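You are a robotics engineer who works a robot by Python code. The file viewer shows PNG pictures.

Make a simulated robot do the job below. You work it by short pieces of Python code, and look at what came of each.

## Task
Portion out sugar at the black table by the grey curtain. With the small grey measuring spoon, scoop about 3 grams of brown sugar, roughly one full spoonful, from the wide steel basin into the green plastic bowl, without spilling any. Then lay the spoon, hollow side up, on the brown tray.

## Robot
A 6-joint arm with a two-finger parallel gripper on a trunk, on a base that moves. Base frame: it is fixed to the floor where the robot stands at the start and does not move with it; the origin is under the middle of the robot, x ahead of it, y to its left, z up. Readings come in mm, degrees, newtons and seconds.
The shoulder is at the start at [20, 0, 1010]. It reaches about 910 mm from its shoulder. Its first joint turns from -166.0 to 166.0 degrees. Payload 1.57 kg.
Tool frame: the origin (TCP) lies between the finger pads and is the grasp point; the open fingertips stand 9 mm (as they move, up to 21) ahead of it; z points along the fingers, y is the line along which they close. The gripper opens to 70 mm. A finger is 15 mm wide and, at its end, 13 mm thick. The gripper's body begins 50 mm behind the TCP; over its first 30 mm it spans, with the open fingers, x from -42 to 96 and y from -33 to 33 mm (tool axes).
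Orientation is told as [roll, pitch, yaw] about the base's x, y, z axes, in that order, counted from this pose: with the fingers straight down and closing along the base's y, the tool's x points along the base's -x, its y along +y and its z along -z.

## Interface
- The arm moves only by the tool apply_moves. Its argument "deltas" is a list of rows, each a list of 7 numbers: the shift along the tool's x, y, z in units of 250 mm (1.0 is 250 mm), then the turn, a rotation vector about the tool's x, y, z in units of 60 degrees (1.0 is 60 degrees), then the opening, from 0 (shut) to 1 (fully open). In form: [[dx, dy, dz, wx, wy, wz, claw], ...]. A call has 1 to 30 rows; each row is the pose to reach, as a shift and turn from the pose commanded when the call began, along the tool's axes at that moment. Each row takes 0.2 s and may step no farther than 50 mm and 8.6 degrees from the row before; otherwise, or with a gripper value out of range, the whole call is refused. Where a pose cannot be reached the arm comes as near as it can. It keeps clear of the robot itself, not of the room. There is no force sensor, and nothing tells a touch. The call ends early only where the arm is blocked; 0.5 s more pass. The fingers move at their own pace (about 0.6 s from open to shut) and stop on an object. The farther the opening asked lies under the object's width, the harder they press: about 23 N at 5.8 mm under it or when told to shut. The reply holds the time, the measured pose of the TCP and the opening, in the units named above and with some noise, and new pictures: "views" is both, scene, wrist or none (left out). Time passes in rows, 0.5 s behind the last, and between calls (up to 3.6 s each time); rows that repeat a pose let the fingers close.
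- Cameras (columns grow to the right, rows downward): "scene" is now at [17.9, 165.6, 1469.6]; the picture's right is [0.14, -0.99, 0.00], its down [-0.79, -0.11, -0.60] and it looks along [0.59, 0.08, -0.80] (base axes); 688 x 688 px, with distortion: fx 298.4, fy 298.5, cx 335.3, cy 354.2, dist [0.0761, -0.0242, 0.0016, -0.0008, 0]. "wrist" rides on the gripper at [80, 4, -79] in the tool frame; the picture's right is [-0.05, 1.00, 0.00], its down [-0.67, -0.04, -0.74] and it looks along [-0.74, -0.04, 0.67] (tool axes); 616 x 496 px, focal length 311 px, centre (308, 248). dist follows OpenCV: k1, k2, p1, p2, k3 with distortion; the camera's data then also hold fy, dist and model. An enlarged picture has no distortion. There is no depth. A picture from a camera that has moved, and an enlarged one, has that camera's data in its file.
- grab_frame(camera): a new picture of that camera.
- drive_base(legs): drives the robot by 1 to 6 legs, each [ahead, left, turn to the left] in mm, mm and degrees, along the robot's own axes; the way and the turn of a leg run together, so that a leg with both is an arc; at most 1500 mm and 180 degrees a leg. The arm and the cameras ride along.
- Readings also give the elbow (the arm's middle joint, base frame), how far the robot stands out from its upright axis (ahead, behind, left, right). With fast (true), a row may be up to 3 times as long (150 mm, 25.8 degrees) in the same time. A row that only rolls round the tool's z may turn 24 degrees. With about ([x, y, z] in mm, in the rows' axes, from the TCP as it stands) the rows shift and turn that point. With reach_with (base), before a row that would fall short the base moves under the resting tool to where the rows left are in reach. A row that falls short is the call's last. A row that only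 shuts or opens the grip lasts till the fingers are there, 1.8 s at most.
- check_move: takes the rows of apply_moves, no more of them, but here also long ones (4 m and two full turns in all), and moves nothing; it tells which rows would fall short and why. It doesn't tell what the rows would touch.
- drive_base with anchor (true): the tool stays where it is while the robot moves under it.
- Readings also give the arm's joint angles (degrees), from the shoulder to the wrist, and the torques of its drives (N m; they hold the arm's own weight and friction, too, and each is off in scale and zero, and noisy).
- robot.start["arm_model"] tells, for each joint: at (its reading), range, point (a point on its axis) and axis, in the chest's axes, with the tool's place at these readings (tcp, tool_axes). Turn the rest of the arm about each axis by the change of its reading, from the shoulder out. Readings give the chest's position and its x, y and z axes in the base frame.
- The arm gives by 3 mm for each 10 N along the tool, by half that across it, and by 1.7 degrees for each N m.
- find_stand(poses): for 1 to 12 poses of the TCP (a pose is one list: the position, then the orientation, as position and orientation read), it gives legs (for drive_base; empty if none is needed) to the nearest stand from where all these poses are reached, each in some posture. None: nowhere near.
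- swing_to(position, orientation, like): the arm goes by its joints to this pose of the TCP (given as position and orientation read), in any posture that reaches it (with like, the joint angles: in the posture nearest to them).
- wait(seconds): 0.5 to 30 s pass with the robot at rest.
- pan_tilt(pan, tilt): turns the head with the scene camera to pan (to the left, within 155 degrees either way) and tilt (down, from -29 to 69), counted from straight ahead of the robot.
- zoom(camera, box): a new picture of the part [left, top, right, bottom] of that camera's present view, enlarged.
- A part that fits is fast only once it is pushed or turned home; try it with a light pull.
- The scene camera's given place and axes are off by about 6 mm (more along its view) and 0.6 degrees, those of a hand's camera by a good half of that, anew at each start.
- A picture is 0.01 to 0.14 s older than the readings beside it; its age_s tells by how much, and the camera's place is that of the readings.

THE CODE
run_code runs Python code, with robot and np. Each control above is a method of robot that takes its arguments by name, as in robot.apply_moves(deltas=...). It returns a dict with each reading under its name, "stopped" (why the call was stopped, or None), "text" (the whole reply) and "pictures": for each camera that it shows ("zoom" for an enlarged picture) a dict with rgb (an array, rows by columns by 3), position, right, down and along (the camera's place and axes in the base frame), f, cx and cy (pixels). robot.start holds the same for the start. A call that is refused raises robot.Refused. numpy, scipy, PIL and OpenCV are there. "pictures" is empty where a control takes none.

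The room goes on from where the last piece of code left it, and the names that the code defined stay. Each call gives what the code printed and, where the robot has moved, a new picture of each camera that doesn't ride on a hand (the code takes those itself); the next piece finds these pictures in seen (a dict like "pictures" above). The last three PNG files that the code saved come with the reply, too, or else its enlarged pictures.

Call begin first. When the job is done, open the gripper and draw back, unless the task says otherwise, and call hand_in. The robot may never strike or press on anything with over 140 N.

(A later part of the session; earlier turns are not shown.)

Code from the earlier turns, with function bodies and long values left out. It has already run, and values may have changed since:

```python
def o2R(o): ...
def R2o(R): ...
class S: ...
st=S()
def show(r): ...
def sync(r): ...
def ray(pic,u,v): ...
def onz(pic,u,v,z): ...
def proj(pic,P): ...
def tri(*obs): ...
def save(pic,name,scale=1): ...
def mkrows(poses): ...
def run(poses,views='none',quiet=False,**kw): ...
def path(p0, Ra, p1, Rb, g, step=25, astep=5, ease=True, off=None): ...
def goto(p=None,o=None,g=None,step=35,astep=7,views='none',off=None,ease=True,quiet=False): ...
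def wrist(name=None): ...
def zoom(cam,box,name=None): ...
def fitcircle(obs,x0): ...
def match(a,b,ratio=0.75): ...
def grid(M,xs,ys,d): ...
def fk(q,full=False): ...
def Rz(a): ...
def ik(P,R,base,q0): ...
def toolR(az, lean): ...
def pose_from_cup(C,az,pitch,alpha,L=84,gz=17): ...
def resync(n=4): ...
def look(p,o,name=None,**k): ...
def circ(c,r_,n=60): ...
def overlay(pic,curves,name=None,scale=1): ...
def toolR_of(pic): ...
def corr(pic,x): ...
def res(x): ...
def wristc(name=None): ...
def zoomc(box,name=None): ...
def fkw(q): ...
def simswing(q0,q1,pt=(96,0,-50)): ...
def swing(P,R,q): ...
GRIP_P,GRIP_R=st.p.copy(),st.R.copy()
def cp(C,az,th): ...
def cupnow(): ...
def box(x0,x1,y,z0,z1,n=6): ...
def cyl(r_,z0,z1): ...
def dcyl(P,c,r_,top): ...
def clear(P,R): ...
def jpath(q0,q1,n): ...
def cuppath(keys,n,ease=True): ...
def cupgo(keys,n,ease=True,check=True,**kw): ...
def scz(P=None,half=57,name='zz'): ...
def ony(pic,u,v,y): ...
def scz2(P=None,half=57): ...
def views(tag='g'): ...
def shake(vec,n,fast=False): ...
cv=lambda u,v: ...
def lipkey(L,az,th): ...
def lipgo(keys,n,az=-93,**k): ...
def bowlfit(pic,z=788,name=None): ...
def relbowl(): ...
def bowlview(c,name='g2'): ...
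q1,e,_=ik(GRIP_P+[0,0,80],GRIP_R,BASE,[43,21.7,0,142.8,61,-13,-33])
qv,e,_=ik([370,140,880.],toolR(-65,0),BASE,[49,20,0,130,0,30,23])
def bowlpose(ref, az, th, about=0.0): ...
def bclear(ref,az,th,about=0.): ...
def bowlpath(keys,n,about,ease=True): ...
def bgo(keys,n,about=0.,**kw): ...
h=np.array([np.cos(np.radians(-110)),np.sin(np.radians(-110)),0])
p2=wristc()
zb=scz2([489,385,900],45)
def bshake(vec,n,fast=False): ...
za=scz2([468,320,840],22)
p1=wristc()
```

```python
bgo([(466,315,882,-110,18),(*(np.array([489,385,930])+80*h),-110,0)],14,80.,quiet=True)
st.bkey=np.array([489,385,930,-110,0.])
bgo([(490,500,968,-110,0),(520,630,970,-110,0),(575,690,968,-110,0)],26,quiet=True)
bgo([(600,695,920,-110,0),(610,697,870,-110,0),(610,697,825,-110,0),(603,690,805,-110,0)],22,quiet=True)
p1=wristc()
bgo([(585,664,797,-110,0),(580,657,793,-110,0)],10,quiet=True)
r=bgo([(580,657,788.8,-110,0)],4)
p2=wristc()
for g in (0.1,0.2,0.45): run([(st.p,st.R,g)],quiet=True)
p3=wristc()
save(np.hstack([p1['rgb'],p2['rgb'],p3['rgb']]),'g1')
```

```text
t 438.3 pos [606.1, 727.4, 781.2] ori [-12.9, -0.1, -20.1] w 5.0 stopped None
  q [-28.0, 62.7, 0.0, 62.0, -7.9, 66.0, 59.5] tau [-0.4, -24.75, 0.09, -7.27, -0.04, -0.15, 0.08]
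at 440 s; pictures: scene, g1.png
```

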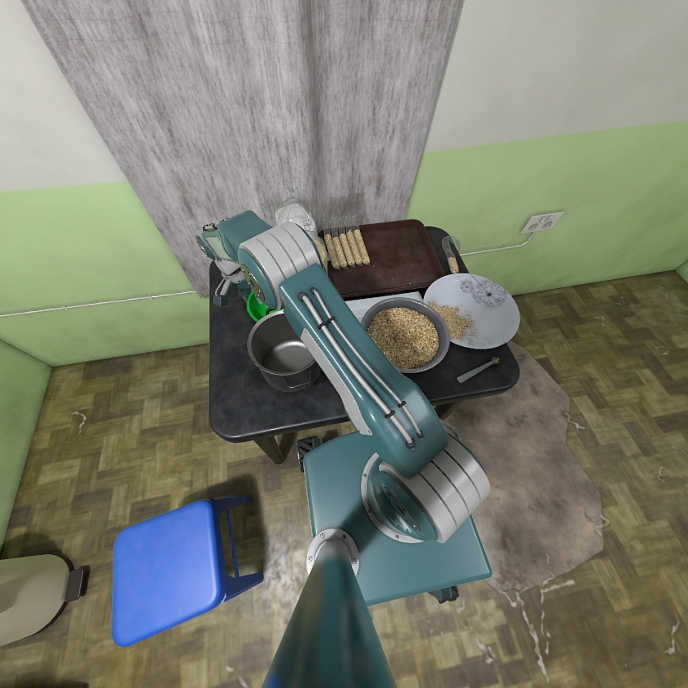

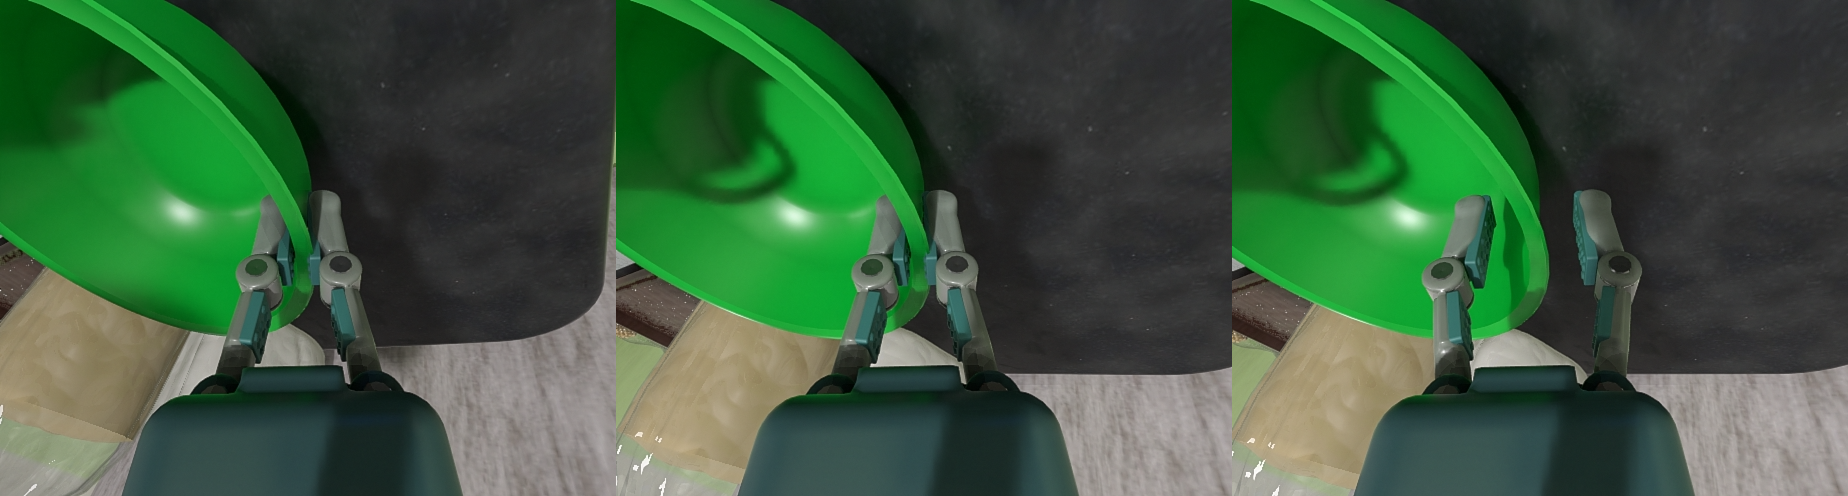

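```python
goto(st.p-st.R@[0,0,45],step=10,quiet=True)
goto(st.p+[0,0,40],step=15,quiet=True);p1=wristc();print(bowlfit(p1))
goto([565,690,950],[0,0,-20],quiet=True)
goto([460,400,960],[0,0,-25],g=0.42,quiet=True)
r=goto([370,140,880.],toolR(-65,0))
ps=jpath(r['joint angles'],q1,20);ps[-1]=(GRIP_P+[0,0,80],GRIP_R,st.g)
c=robot.check_move(deltas=mkrows(ps));assert 'every row' in c['text'],c['text']
r=run(ps)
goto(GRIP_P+[0,0,10],GRIP_R,step=14,quiet=True)
p2=wristc()
save(np.hstack([p1['rgb'],p2['rgb']]),'g1')
```

```text
(array([579. , 658.9,  80.8]), 0.22, 50)
t 452.8 pos [370.8, 141.2, 880.5] ori [0.0, -0.1, -65.0] w 29.2 stopped None
  q [48.2, 16.9, 0.0, 128.5, 0.0, 34.4, 24.2] tau [-0.69, -13.69, 0.04, -6.31, 0.03, 0.11, 0.09]
t 457.3 pos [363.8, 138.7, 822.2] ori [0.0, -24.8, -64.5] w 29.2 stopped None
  q [43.0, 21.6, 0.0, 143.0, 61.3, -13.5, -33.9] tau [-0.18, -12.65, -0.05, -4.79, 0.0, -0.52, 0.05]
at 459 s; pictures: scene, g1.png
```

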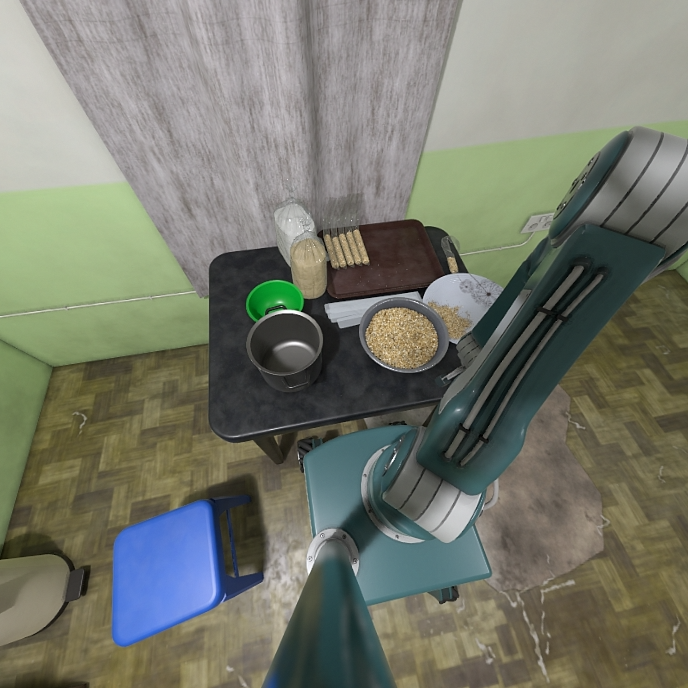

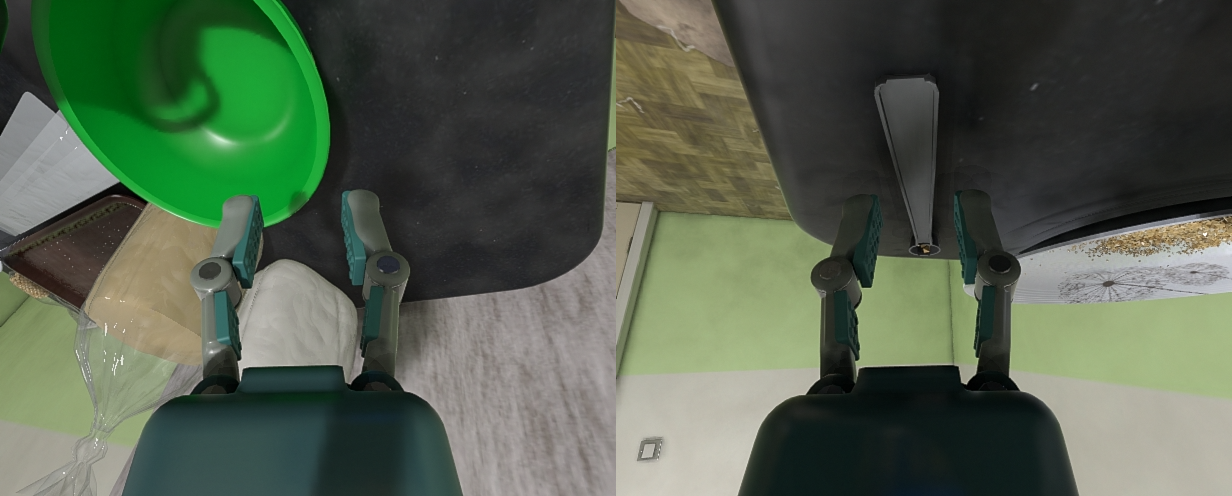

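```python
goto(GRIP_P-[0,0,0.3],GRIP_R,step=4,quiet=True)
for g in (0.28,0.21,0.15,0.05): r=run([(st.p,st.R,g)],quiet=True)
r=goto(g=0.05)
goto(GRIP_P+[0,0,20],GRIP_R,step=8,quiet=True)
z3=zoomc([258,190,358,290]);p1=wristc()
save(np.hstack([p1['rgb'],z3['rgb']]),'g1')
r=goto(GRIP_P+[0,0,80],GRIP_R,step=12)
ps=jpath(r['joint angles'],qv,20);ps[-1]=(np.array([370,140,880.]),toolR(-65,0),st.g)
r=run(ps);assert r['joint angles'][5]>20
P,R=cp((465,280,870),-100,20);r=goto(P,R,step=25,astep=5);st.key=np.array([465,280,870,-100,20.])
save(scz2(None,57),'g2')
```

```text
t 463.2 pos [363.7, 137.8, 740.6] ori [0.0, -24.7, -64.8] w 14.4 stopped None
  q [43.0, 37.7, 0.0, 140.4, 31.0, -23.2, -2.1] tau [-0.25, -15.37, -0.26, -3.01, -0.07, -0.58, 0.1]
t 466.2 pos [362.3, 140.7, 822.4] ori [0.1, -24.7, -64.7] w 14.4 stopped None
  q [43.2, 21.6, 0.0, 143.2, 59.7, -13.4, -32.3] tau [-0.05, -13.02, -0.04, -4.71, -0.14, -0.49, 0.08]
t 470.8 pos [370.3, 140.1, 879.6] ori [-0.3, -0.2, -64.9] w 14.4 stopped None
  q [48.3, 16.9, 0.0, 128.4, -0.4, 34.8, 24.4] tau [-0.58, -13.02, -0.09, -6.78, -0.06, 0.06, 0.1]
t 474.6 pos [478.6, 349.4, 907.5] ori [-0.1, -4.9, -100.1] w 14.4 stopped None
  q [10.5, 15.8, 0.0, 124.1, -7.3, 40.9, 102.4] tau [-0.1, -14.06, -0.01, -7.23, -0.01, -0.01, 0.12]
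at 475 s; pictures: scene, g1.png, g2.png
```

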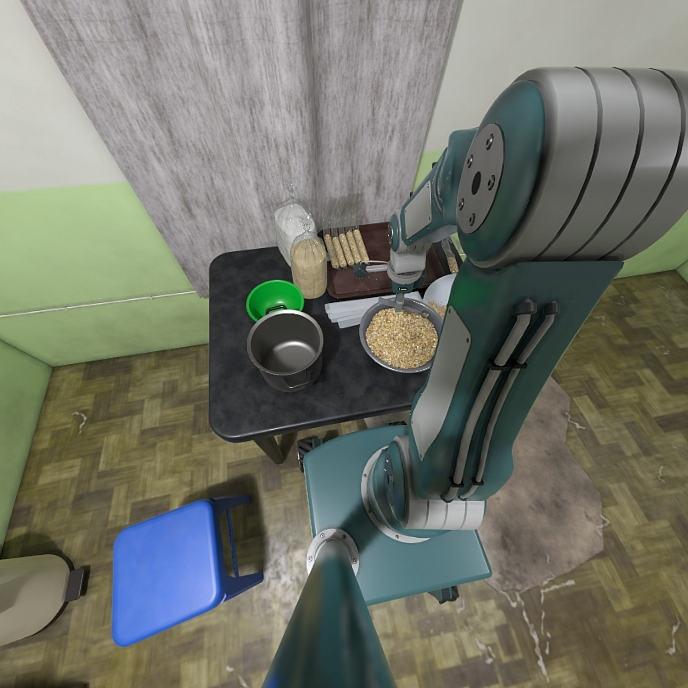

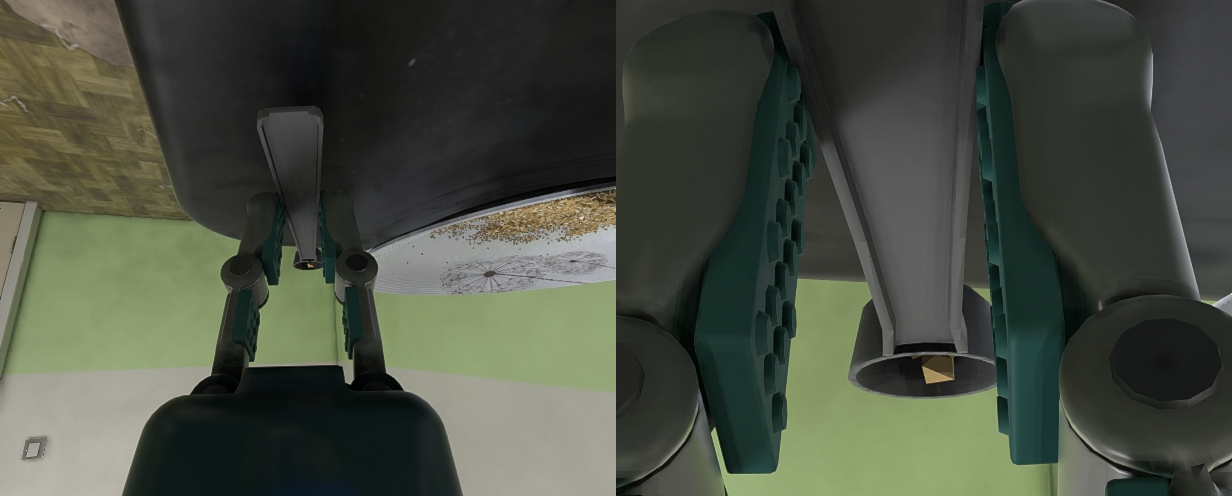

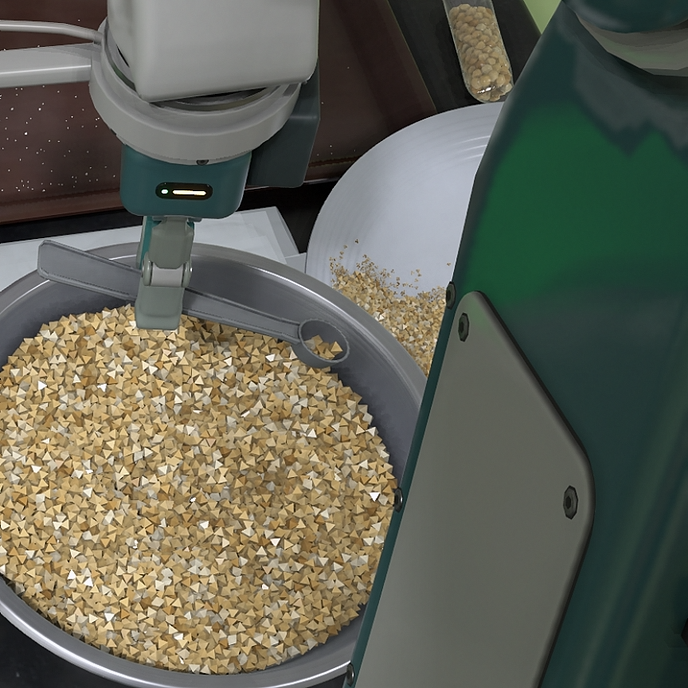

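```python
cupgo([(478,340,820,-97,40),(481,358,782,-97,50)],16,quiet=True)
cupgo([(479,345,762,-97,50),(477,330,751,-97,45),(475,312,750,-97,38),(474,301,757,-97,32),(473,298,772,-97,29),(473,298,800,-97,28)],30)
za=scz2(None,20);zr=zoomc([268,220,348,290])
save(np.hstack([za['rgb'][96:592],zr['rgb']]),'g2')
```

```text
t 484.9 pos [482.1, 363.7, 847.3] ori [0.0, 2.9, -97.1] w 14.4 stopped None
  q [12.4, 23.5, 0.0, 125.5, 5.7, 31.1, 87.2] tau [-0.47, -15.46, 0.02, -5.87, 0.0, 0.0, 0.1]
at 485 s; pictures: scene, g2.png
```

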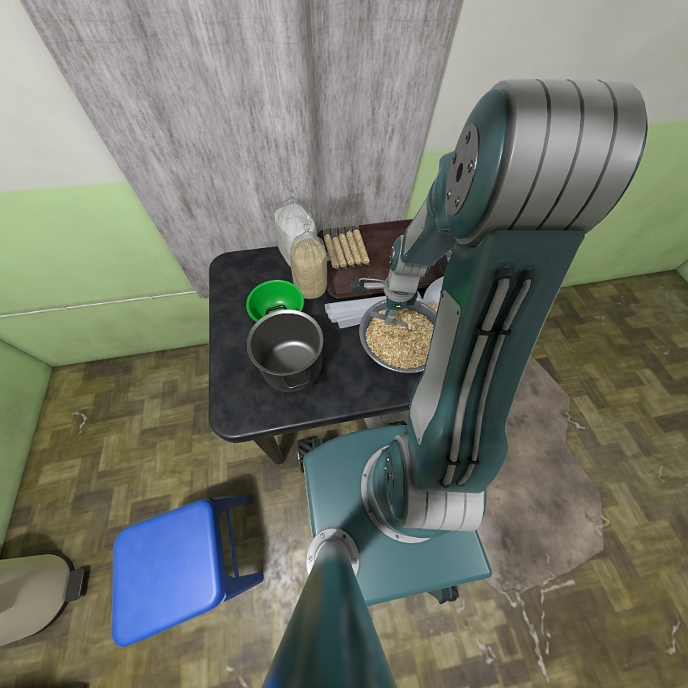

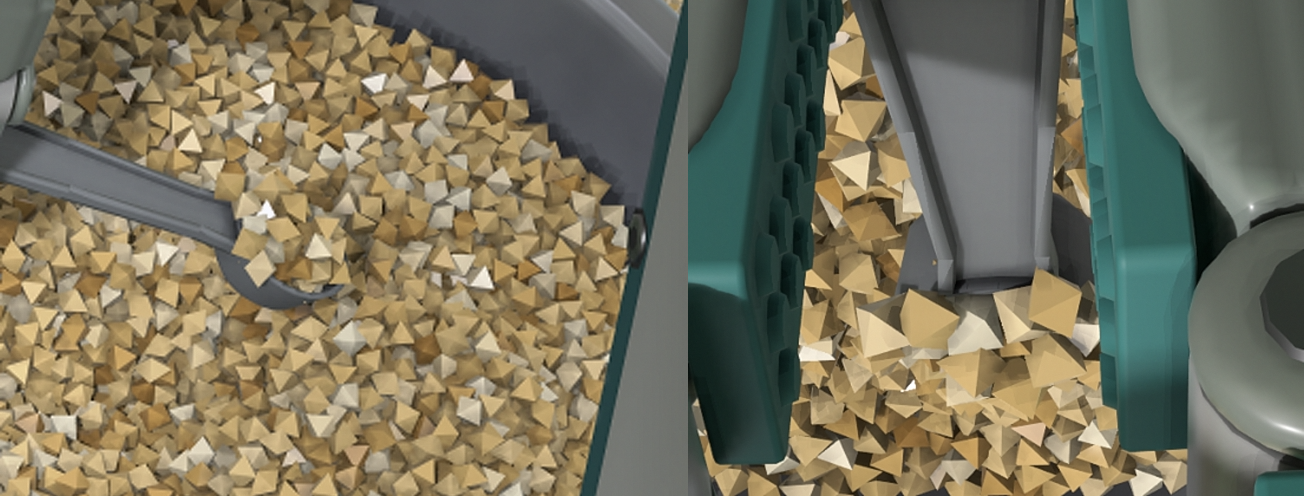

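```python
cupgo([(473,298,800,-97,8)],10,quiet=True)
b0=zoomc([268,225,348,295])
k=st.key.copy();ps=[]
for d in [(2.5,0,0),(-2.5,0,0)]*3+[(0,0,0)]+[(0,2.5,0),(0,-2.5,0)]*3+[(0,0,0)]+[(0,0,2),(0,0,-2)]*2+[(0,0,0)]:
    ps.append((*cp(k[:3]+d,k[3],k[4]),st.g))
run(ps,quiet=True)
cupgo([(480,320,830,-97,8),(495,355,850,-97,8)],16)
b1=zoomc([268,225,348,295])
save(np.hstack([b0['rgb'],b1['rgb']]),'g2')
```

```text
t 494.8 pos [504.8, 432.8, 871.9] ori [-0.3, -17.2, -97.0] w 14.4 stopped None
  q [-6.0, 25.9, 0.0, 117.1, -22.8, 45.5, 127.5] tau [-0.27, -15.88, 0.24, -6.77, -0.31, 0.21, 0.11]
at 495 s; pictures: scene, g2.png
```

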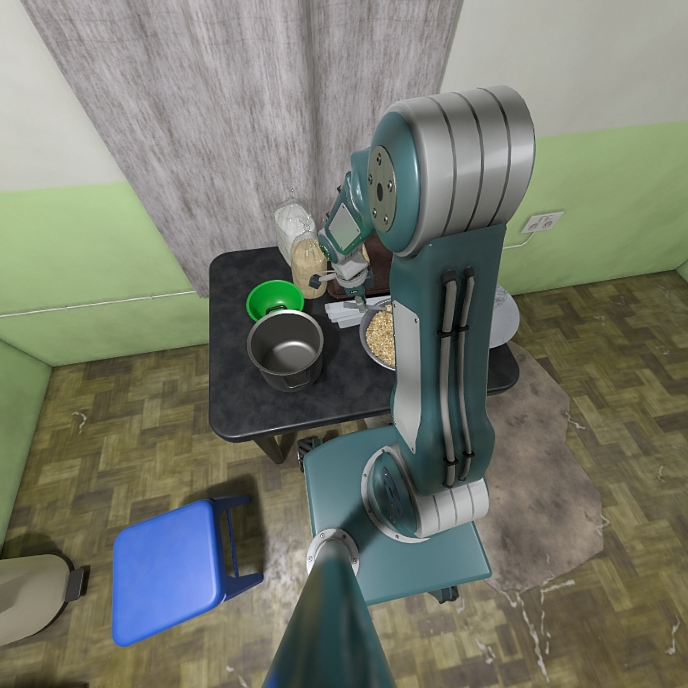

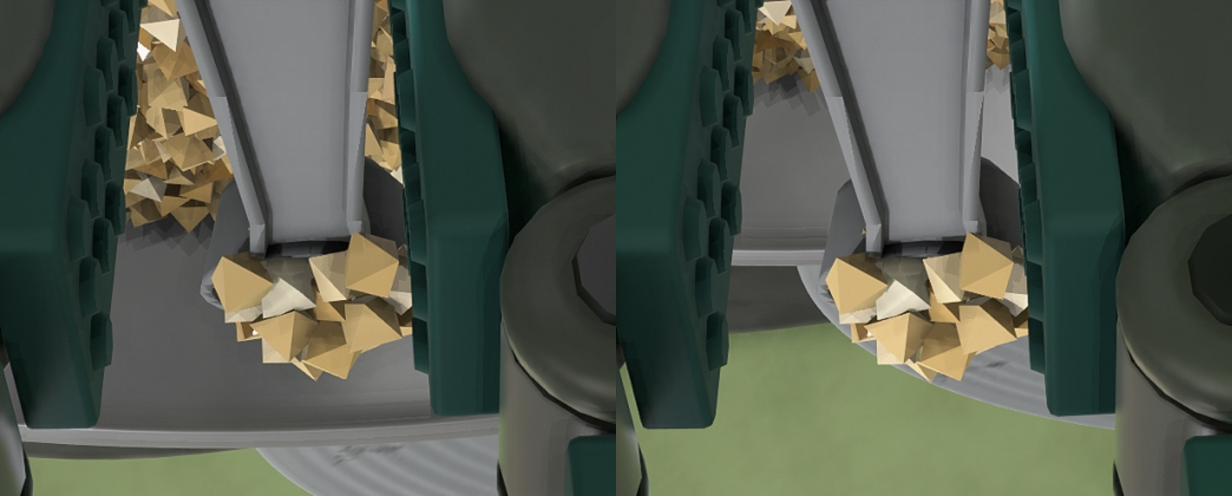

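```python
cupgo([(550,450,858,-96,8),(572,555,858,-96,8),(582,655,832,-100,8)],30,quiet=True)
b1=zoomc([268,225,348,295])
cupgo([(582,660,808,-100,14),(582,662,793,-100,24),(583,665,780,-100,38),(583,668,775,-100,55)],24,quiet=True)
b2=zoomc([248,200,368,320])
cupgo([(584,668,778,-100,72),(584,668,781,-99,90),(584,668,786,-98,108),(584,668,792,-98,116)],26)
b3=zoomc([248,200,368,320])
save(np.hstack([b1['rgb'],b2['rgb'],b3['rgb']]),'g2');save(scz2([560,560,850],90),'g1')
```

```text
t 511.5 pos [577.9, 621.6, 856.4] ori [-180.0, 89.2, 82.0] w 14.4 stopped None
  q [1.7, 55.4, 0.0, 106.5, 103.3, 86.7, 17.6] tau [0.5, -21.37, 0.04, -5.06, 0.54, 1.31, 0.04]
at 512 s; pictures: scene, g2.png, g1.png
```

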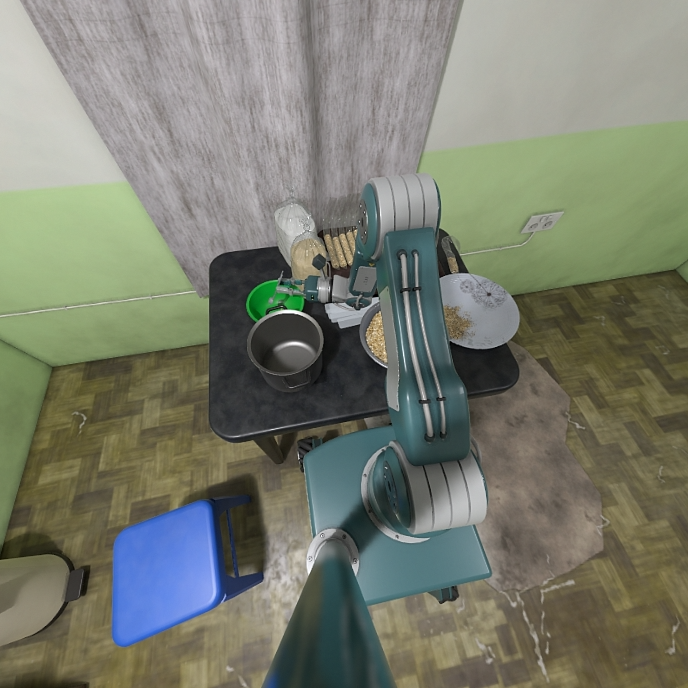

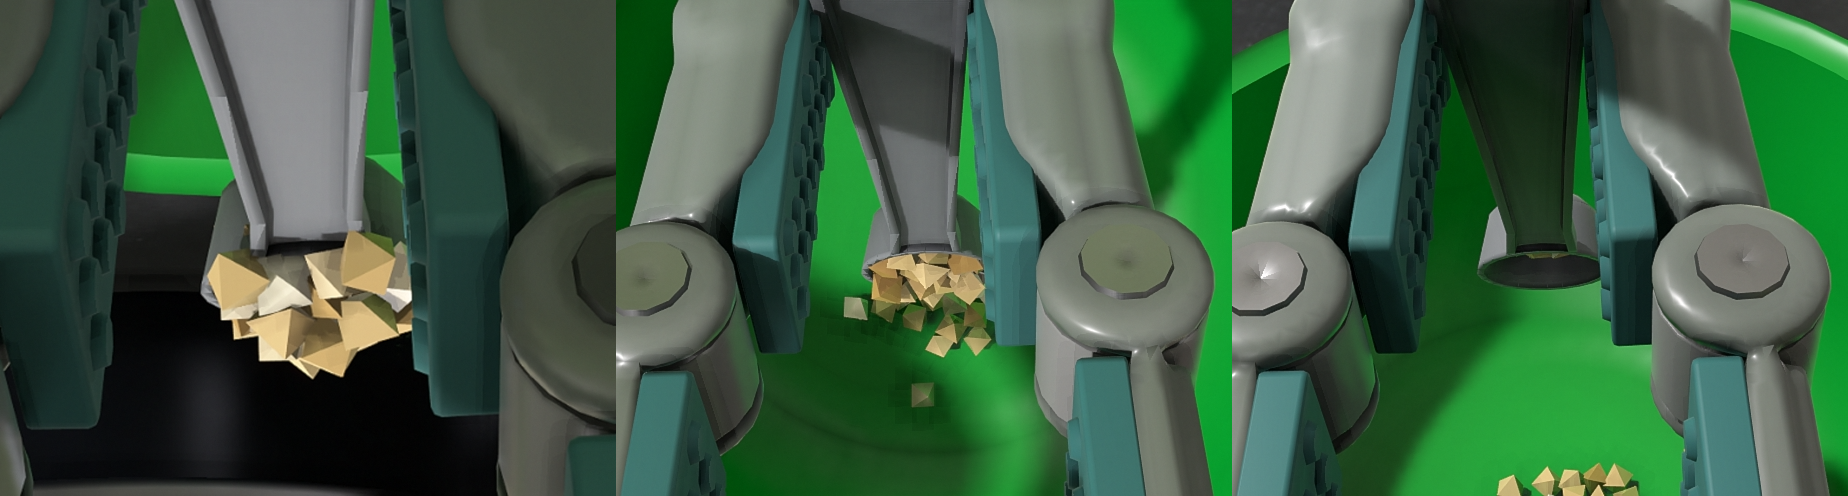

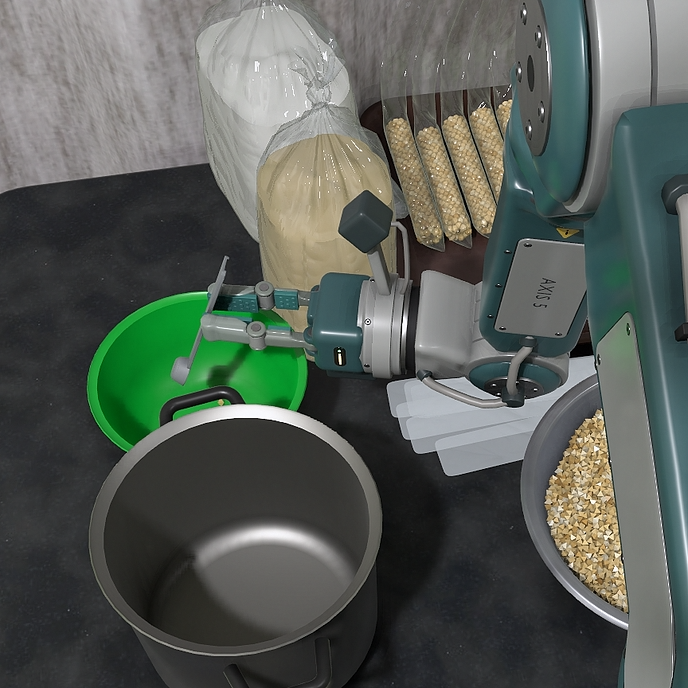

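```python
cupgo([(584,668,784,-99,90),(584,664,787,-100,70),(583,660,795,-100,45),(583,658,830,-100,28)],24,quiet=True)
za=scz2(None,20)
cupgo([(578,620,858,-98,28),(570,565,862,-97,28)],14,quiet=True)
p2=wristc();uv=proj(p2,[579,658,724])[0];print(uv,bowlfit(p2))
zb=zoomc([uv[0]-68,0,uv[0]+68,110]);save(zb,'g2',2)
save(np.hstack([za['rgb'][96:592],p2['rgb']]),'g1')
```

```text
[300.25193861  36.38495096] (array([580.1, 660.9,  79.8]), 0.47, 43)
at 522 s; pictures: scene, g2.png, g1.png
```

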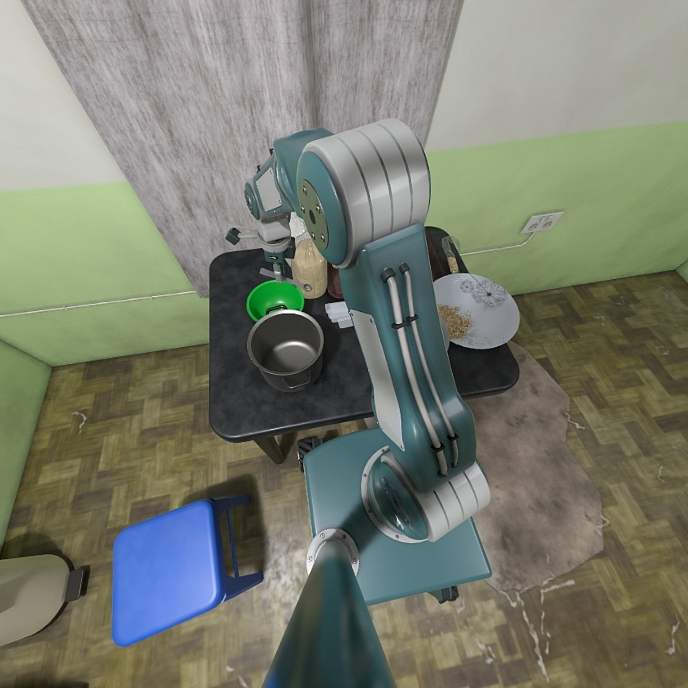

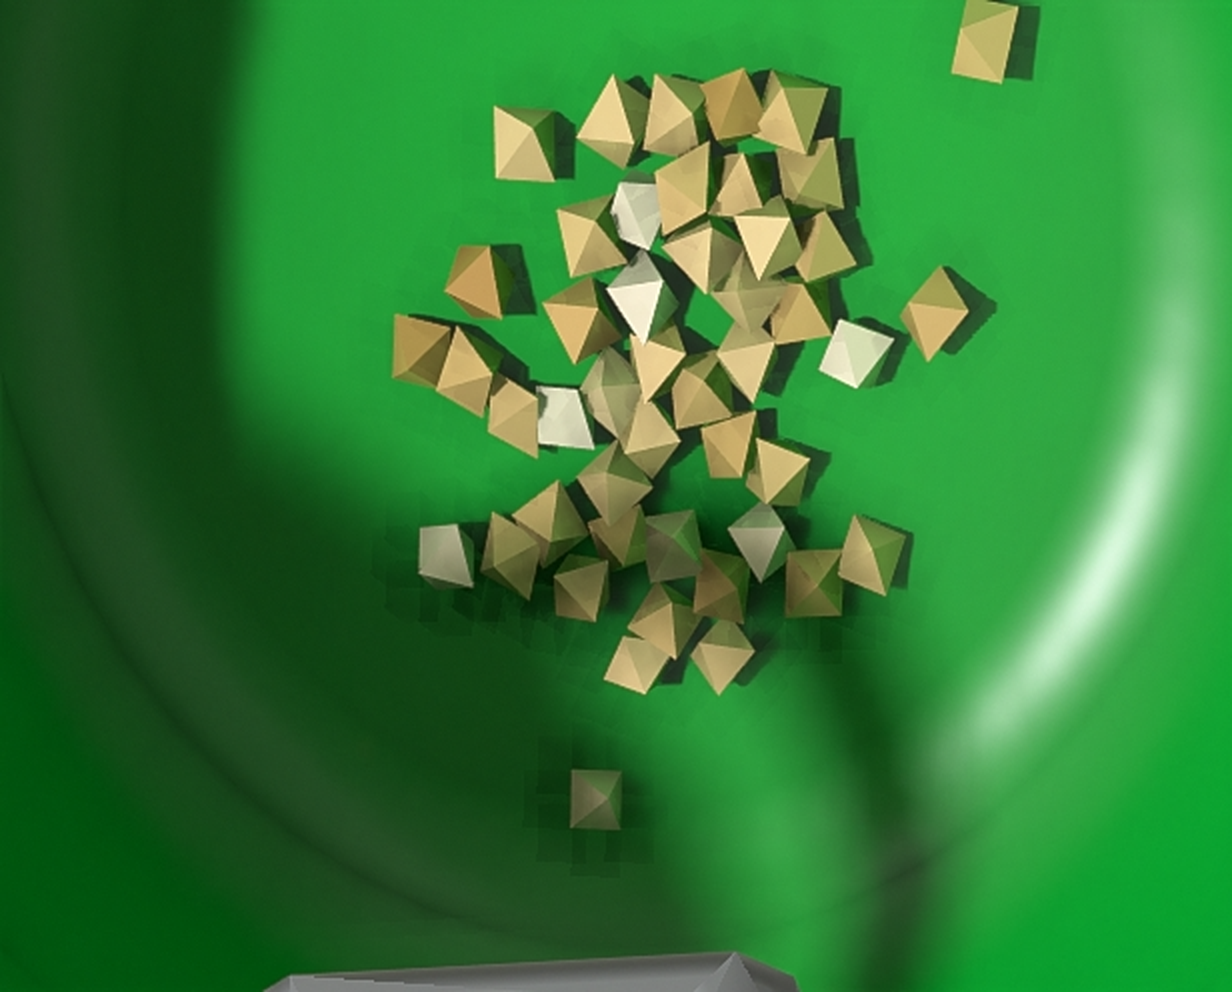

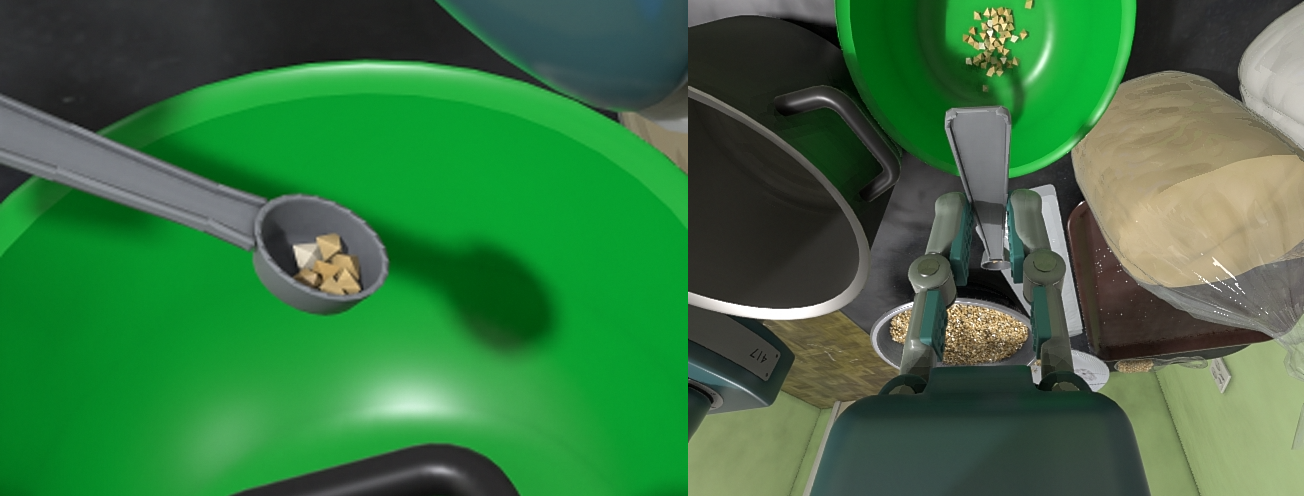

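```python
cupgo([(545,450,860,-97,26),(495,375,835,-97,30),(462,352,785,-97,50)],24,quiet=True)
cupgo([(460,340,763,-97,50),(458,326,752,-97,46),(456,312,751,-97,42),(456,306,760,-97,42),(457,306,785,-97,45)],22,quiet=True)
cupgo([(465,325,785,-97,65),(470,335,785,-97,86)],16,quiet=True)
zr=zoomc([268,225,348,295])
cupgo([(470,330,795,-97,55),(472,320,815,-97,28)],16)
za=scz2(None,20);zr2=zoomc([268,225,348,295])
save(np.hstack([za['rgb'][96:592],zr['rgb'],zr2['rgb']]),'g2')
```

```text
t 543.6 pos [480.1, 385.4, 861.8] ori [0.0, 3.0, -96.9] w 14.4 stopped None
  q [9.0, 21.2, 0.0, 125.9, 5.5, 32.7, 90.6] tau [-0.38, -14.62, -0.07, -6.58, 0.01, -0.1, 0.12]
at 544 s; pictures: scene, g2.png
```

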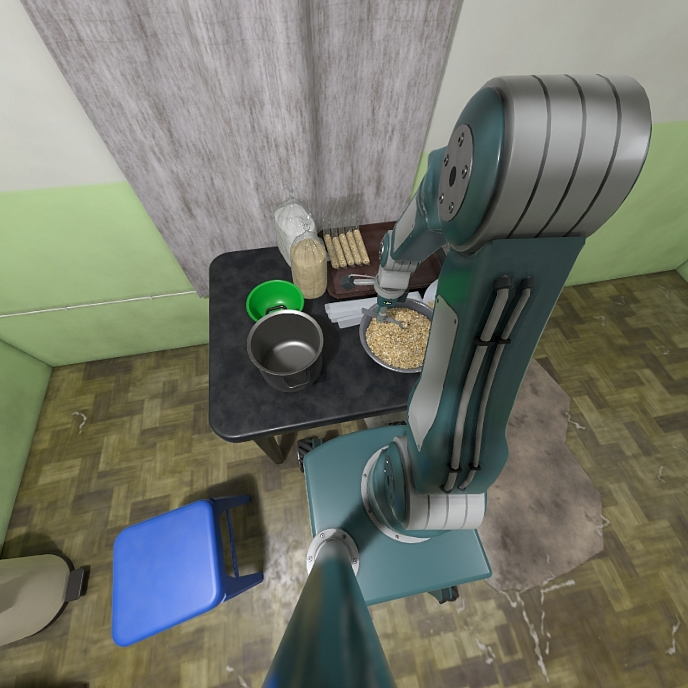

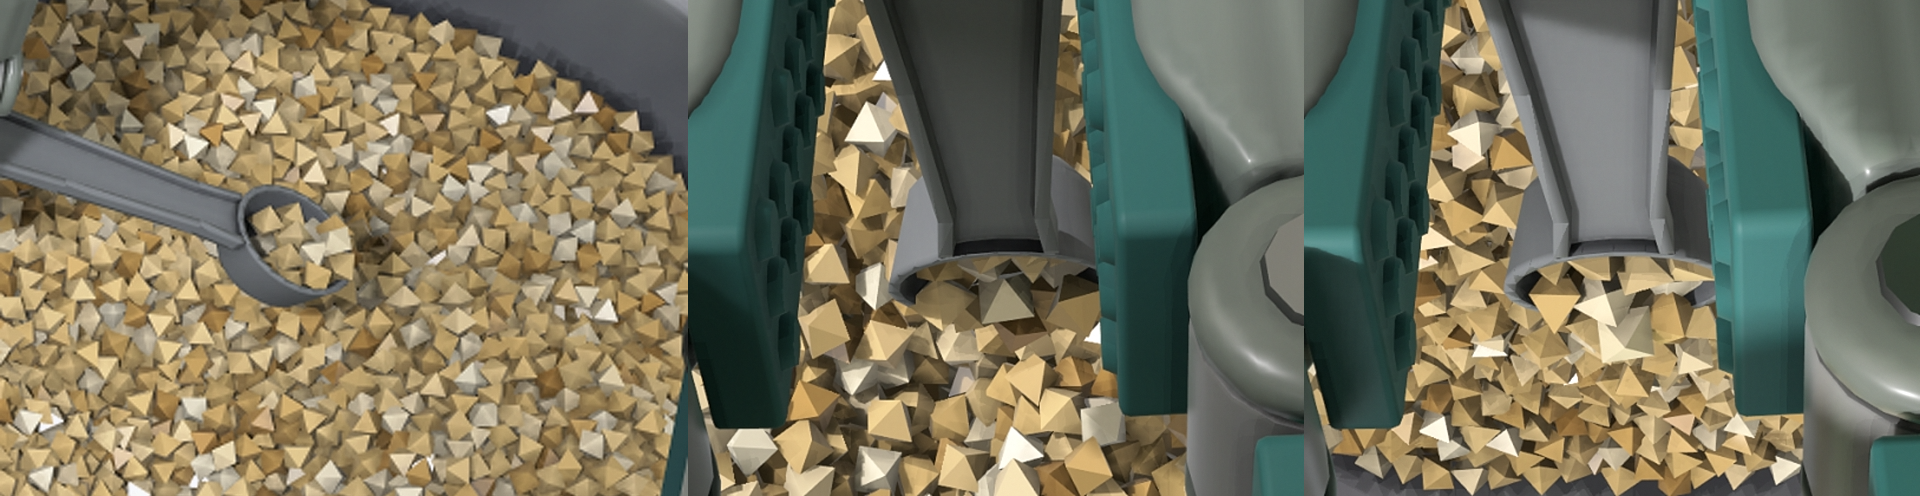

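```python
cupgo([(470,330,795,-97,55),(470,335,785,-97,86)],14,quiet=True)
ims=[]
for th in (90,93,96):
    cupgo([(470,335,785,-97,th)],3,quiet=True);ims.append(zoomc([268,225,348,295])['rgb'][150:400,150:450])
save(np.hstack(ims),'g2',2)
```

```text
at 550 s; pictures: scene, g2.png
```

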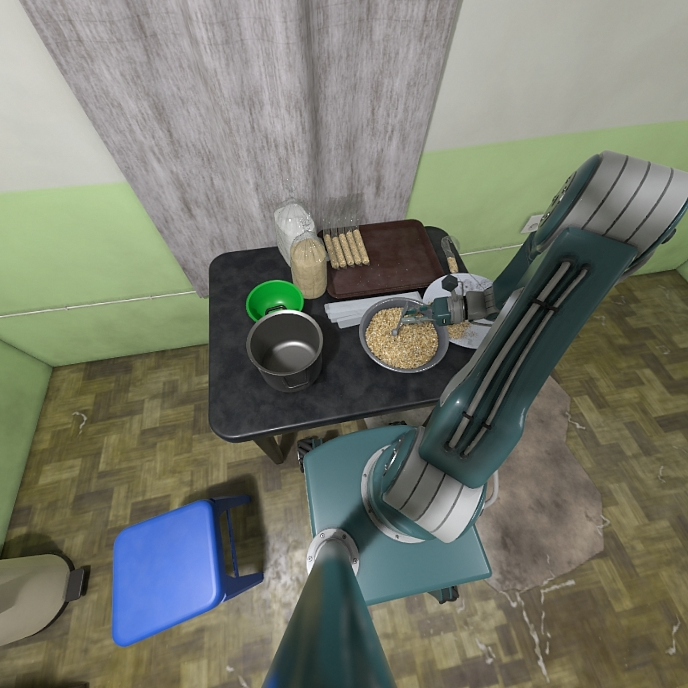

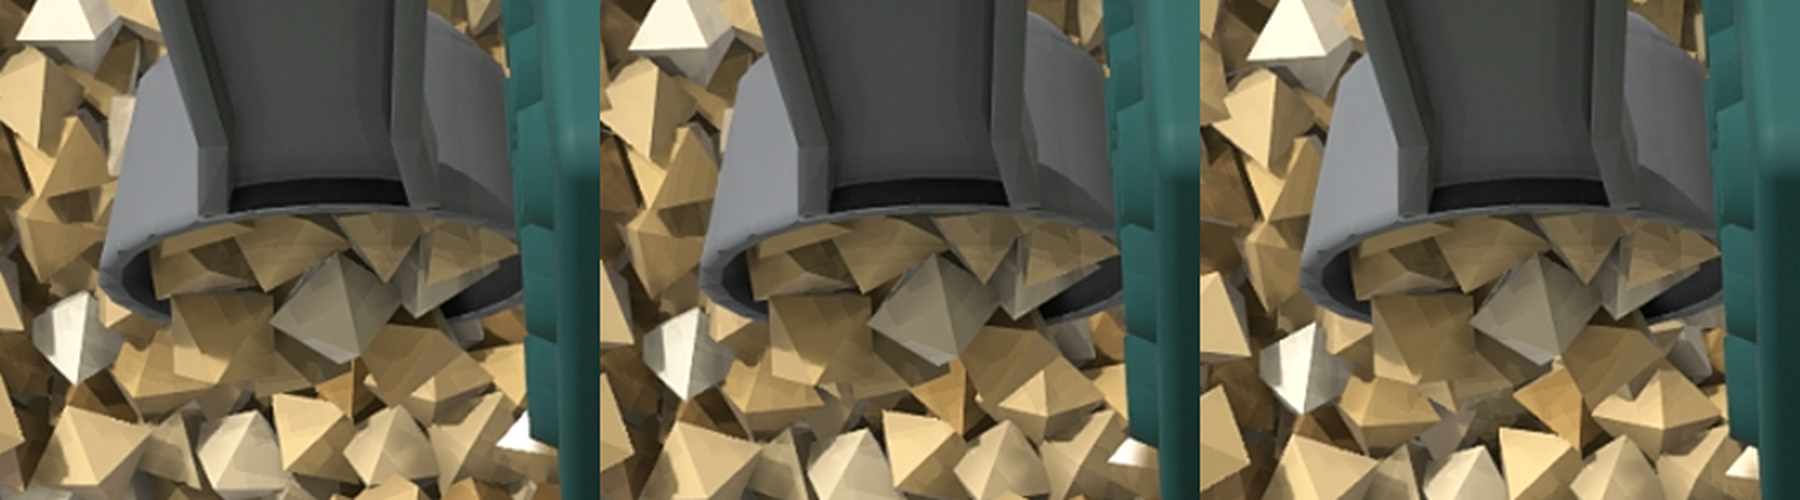

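```python
ims=[];ref=zoomc([268,225,348,295])['rgb'][255:305,215:400].astype(float)
for th in (99,101,103,105,107,109,111):
    cupgo([(470,335,787,-97,th)],2,quiet=True);z=zoomc([268,225,348,295])['rgb'];ims.append(z[150:400,150:450])
    d=abs(z[255:305,215:400]-ref).mean();print(th,round(d,1));ref=z[255:305,215:400].astype(float)
    if d>11: break
save(np.hstack(ims[-3:]),'g2',2)
```

```text
99 13.5
at 551 s; pictures: scene, g2.png
```

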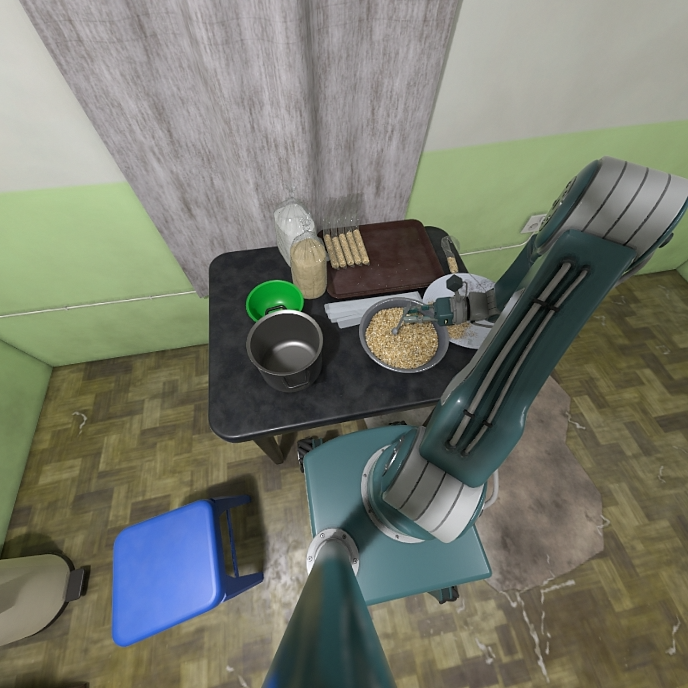

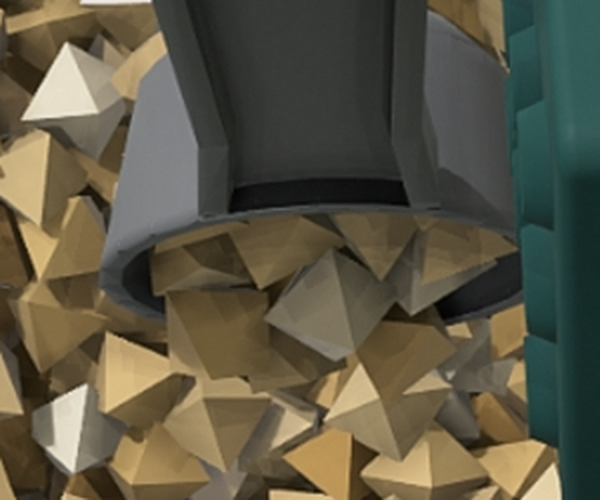

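```python
ims=[];ref=zoomc([268,225,348,295])['rgb'][255:305,215:400].astype(float)
for th in (101,103,105,107,109,111):
    cupgo([(470,335,787,-97,th)],2,quiet=True);z=zoomc([268,225,348,295])['rgb'];ims.append(z[150:400,150:450])
    d=abs(z[255:305,215:400]-ref).mean();print(th,round(d,1));ref=z[255:305,215:400].astype(float)
    if d>17: break
save(np.hstack(ims[-3:]),'g2',2)
```

```text
101 12.6
103 12.1
105 25.6
at 554 s; pictures: scene, g2.png
```

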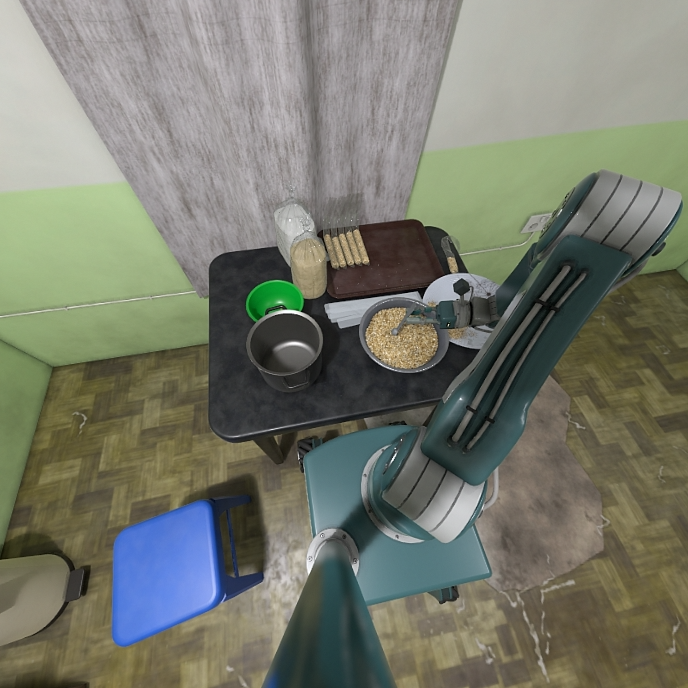

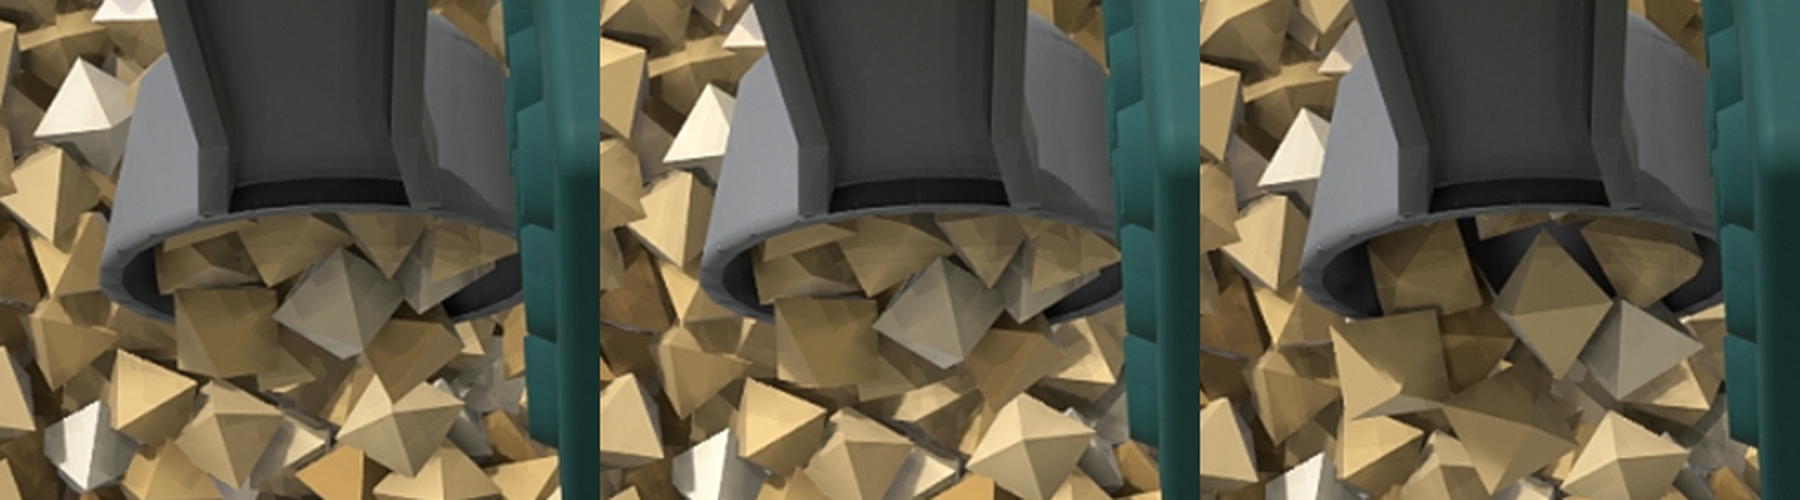

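```python
run([(*cp((470,335,787),-97,th),st.g) for th in (98,91,85)],quiet=True);st.key=np.array([470,335,787,-97,85.])
cupgo([(470,330,795,-97,55),(472,320,815,-97,28)],14)
za=scz2(None,16);zr2=zoomc([268,225,348,295])
save(np.hstack([za['rgb'][96:592],zr2['rgb']]),'g2')
```

```text
t 562.2 pos [481.3, 384.9, 860.8] ori [-0.3, 2.9, -97.1] w 14.4 stopped None
  q [9.1, 21.3, 0.0, 125.6, 5.4, 33.2, 90.9] tau [-0.52, -14.37, -0.24, -6.83, -0.05, 0.09, 0.12]
at 563 s; pictures: scene, g2.png
```

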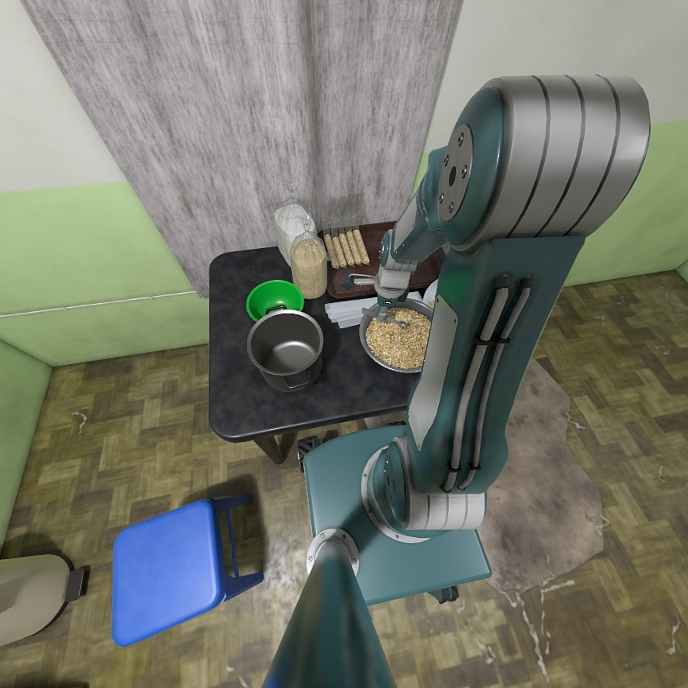

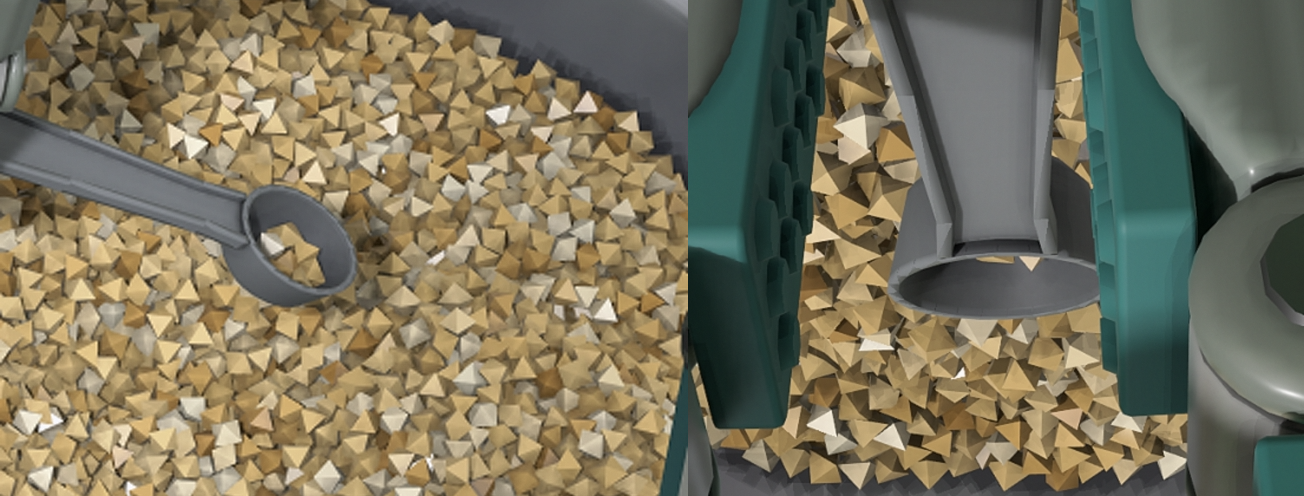

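```python
cupgo([(462,345,800,-97,42),(462,355,782,-97,50)],10,quiet=True)
cupgo([(460,343,763,-97,50),(458,329,752,-97,46),(456,313,751,-97,40),(456,304,758,-97,37),(457,302,775,-97,36),(460,302,800,-97,36)],28,quiet=True)
za=scz2(None,16)
cupgo([(465,305,802,-97,12)],10,quiet=True)
k=st.key.copy();ps=[]
for d in [(2.5,0,0),(-2.5,0,0)]*2+[(0,0,0)]+[(0,2.5,0),(0,-2.5,0)]*2+[(0,0,0)]:
    ps.append((*cp(k[:3]+d,k[3],k[4]),st.g))
run(ps,quiet=True)
cupgo([(480,325,830,-97,10),(495,355,850,-97,10)],14)
b1=zoomc([268,225,348,295])
save(np.hstack([za['rgb'][96:592],b1['rgb']]),'g2')
```

```text
t 582.9 pos [504.0, 430.2, 873.1] ori [-0.1, -14.9, -97.1] w 14.4 stopped None
  q [-4.7, 25.0, 0.0, 117.8, -20.3, 43.8, 124.8] tau [-0.44, -15.84, -0.14, -6.94, -0.27, 0.2, 0.13]
at 583 s; pictures: scene, g2.png
```

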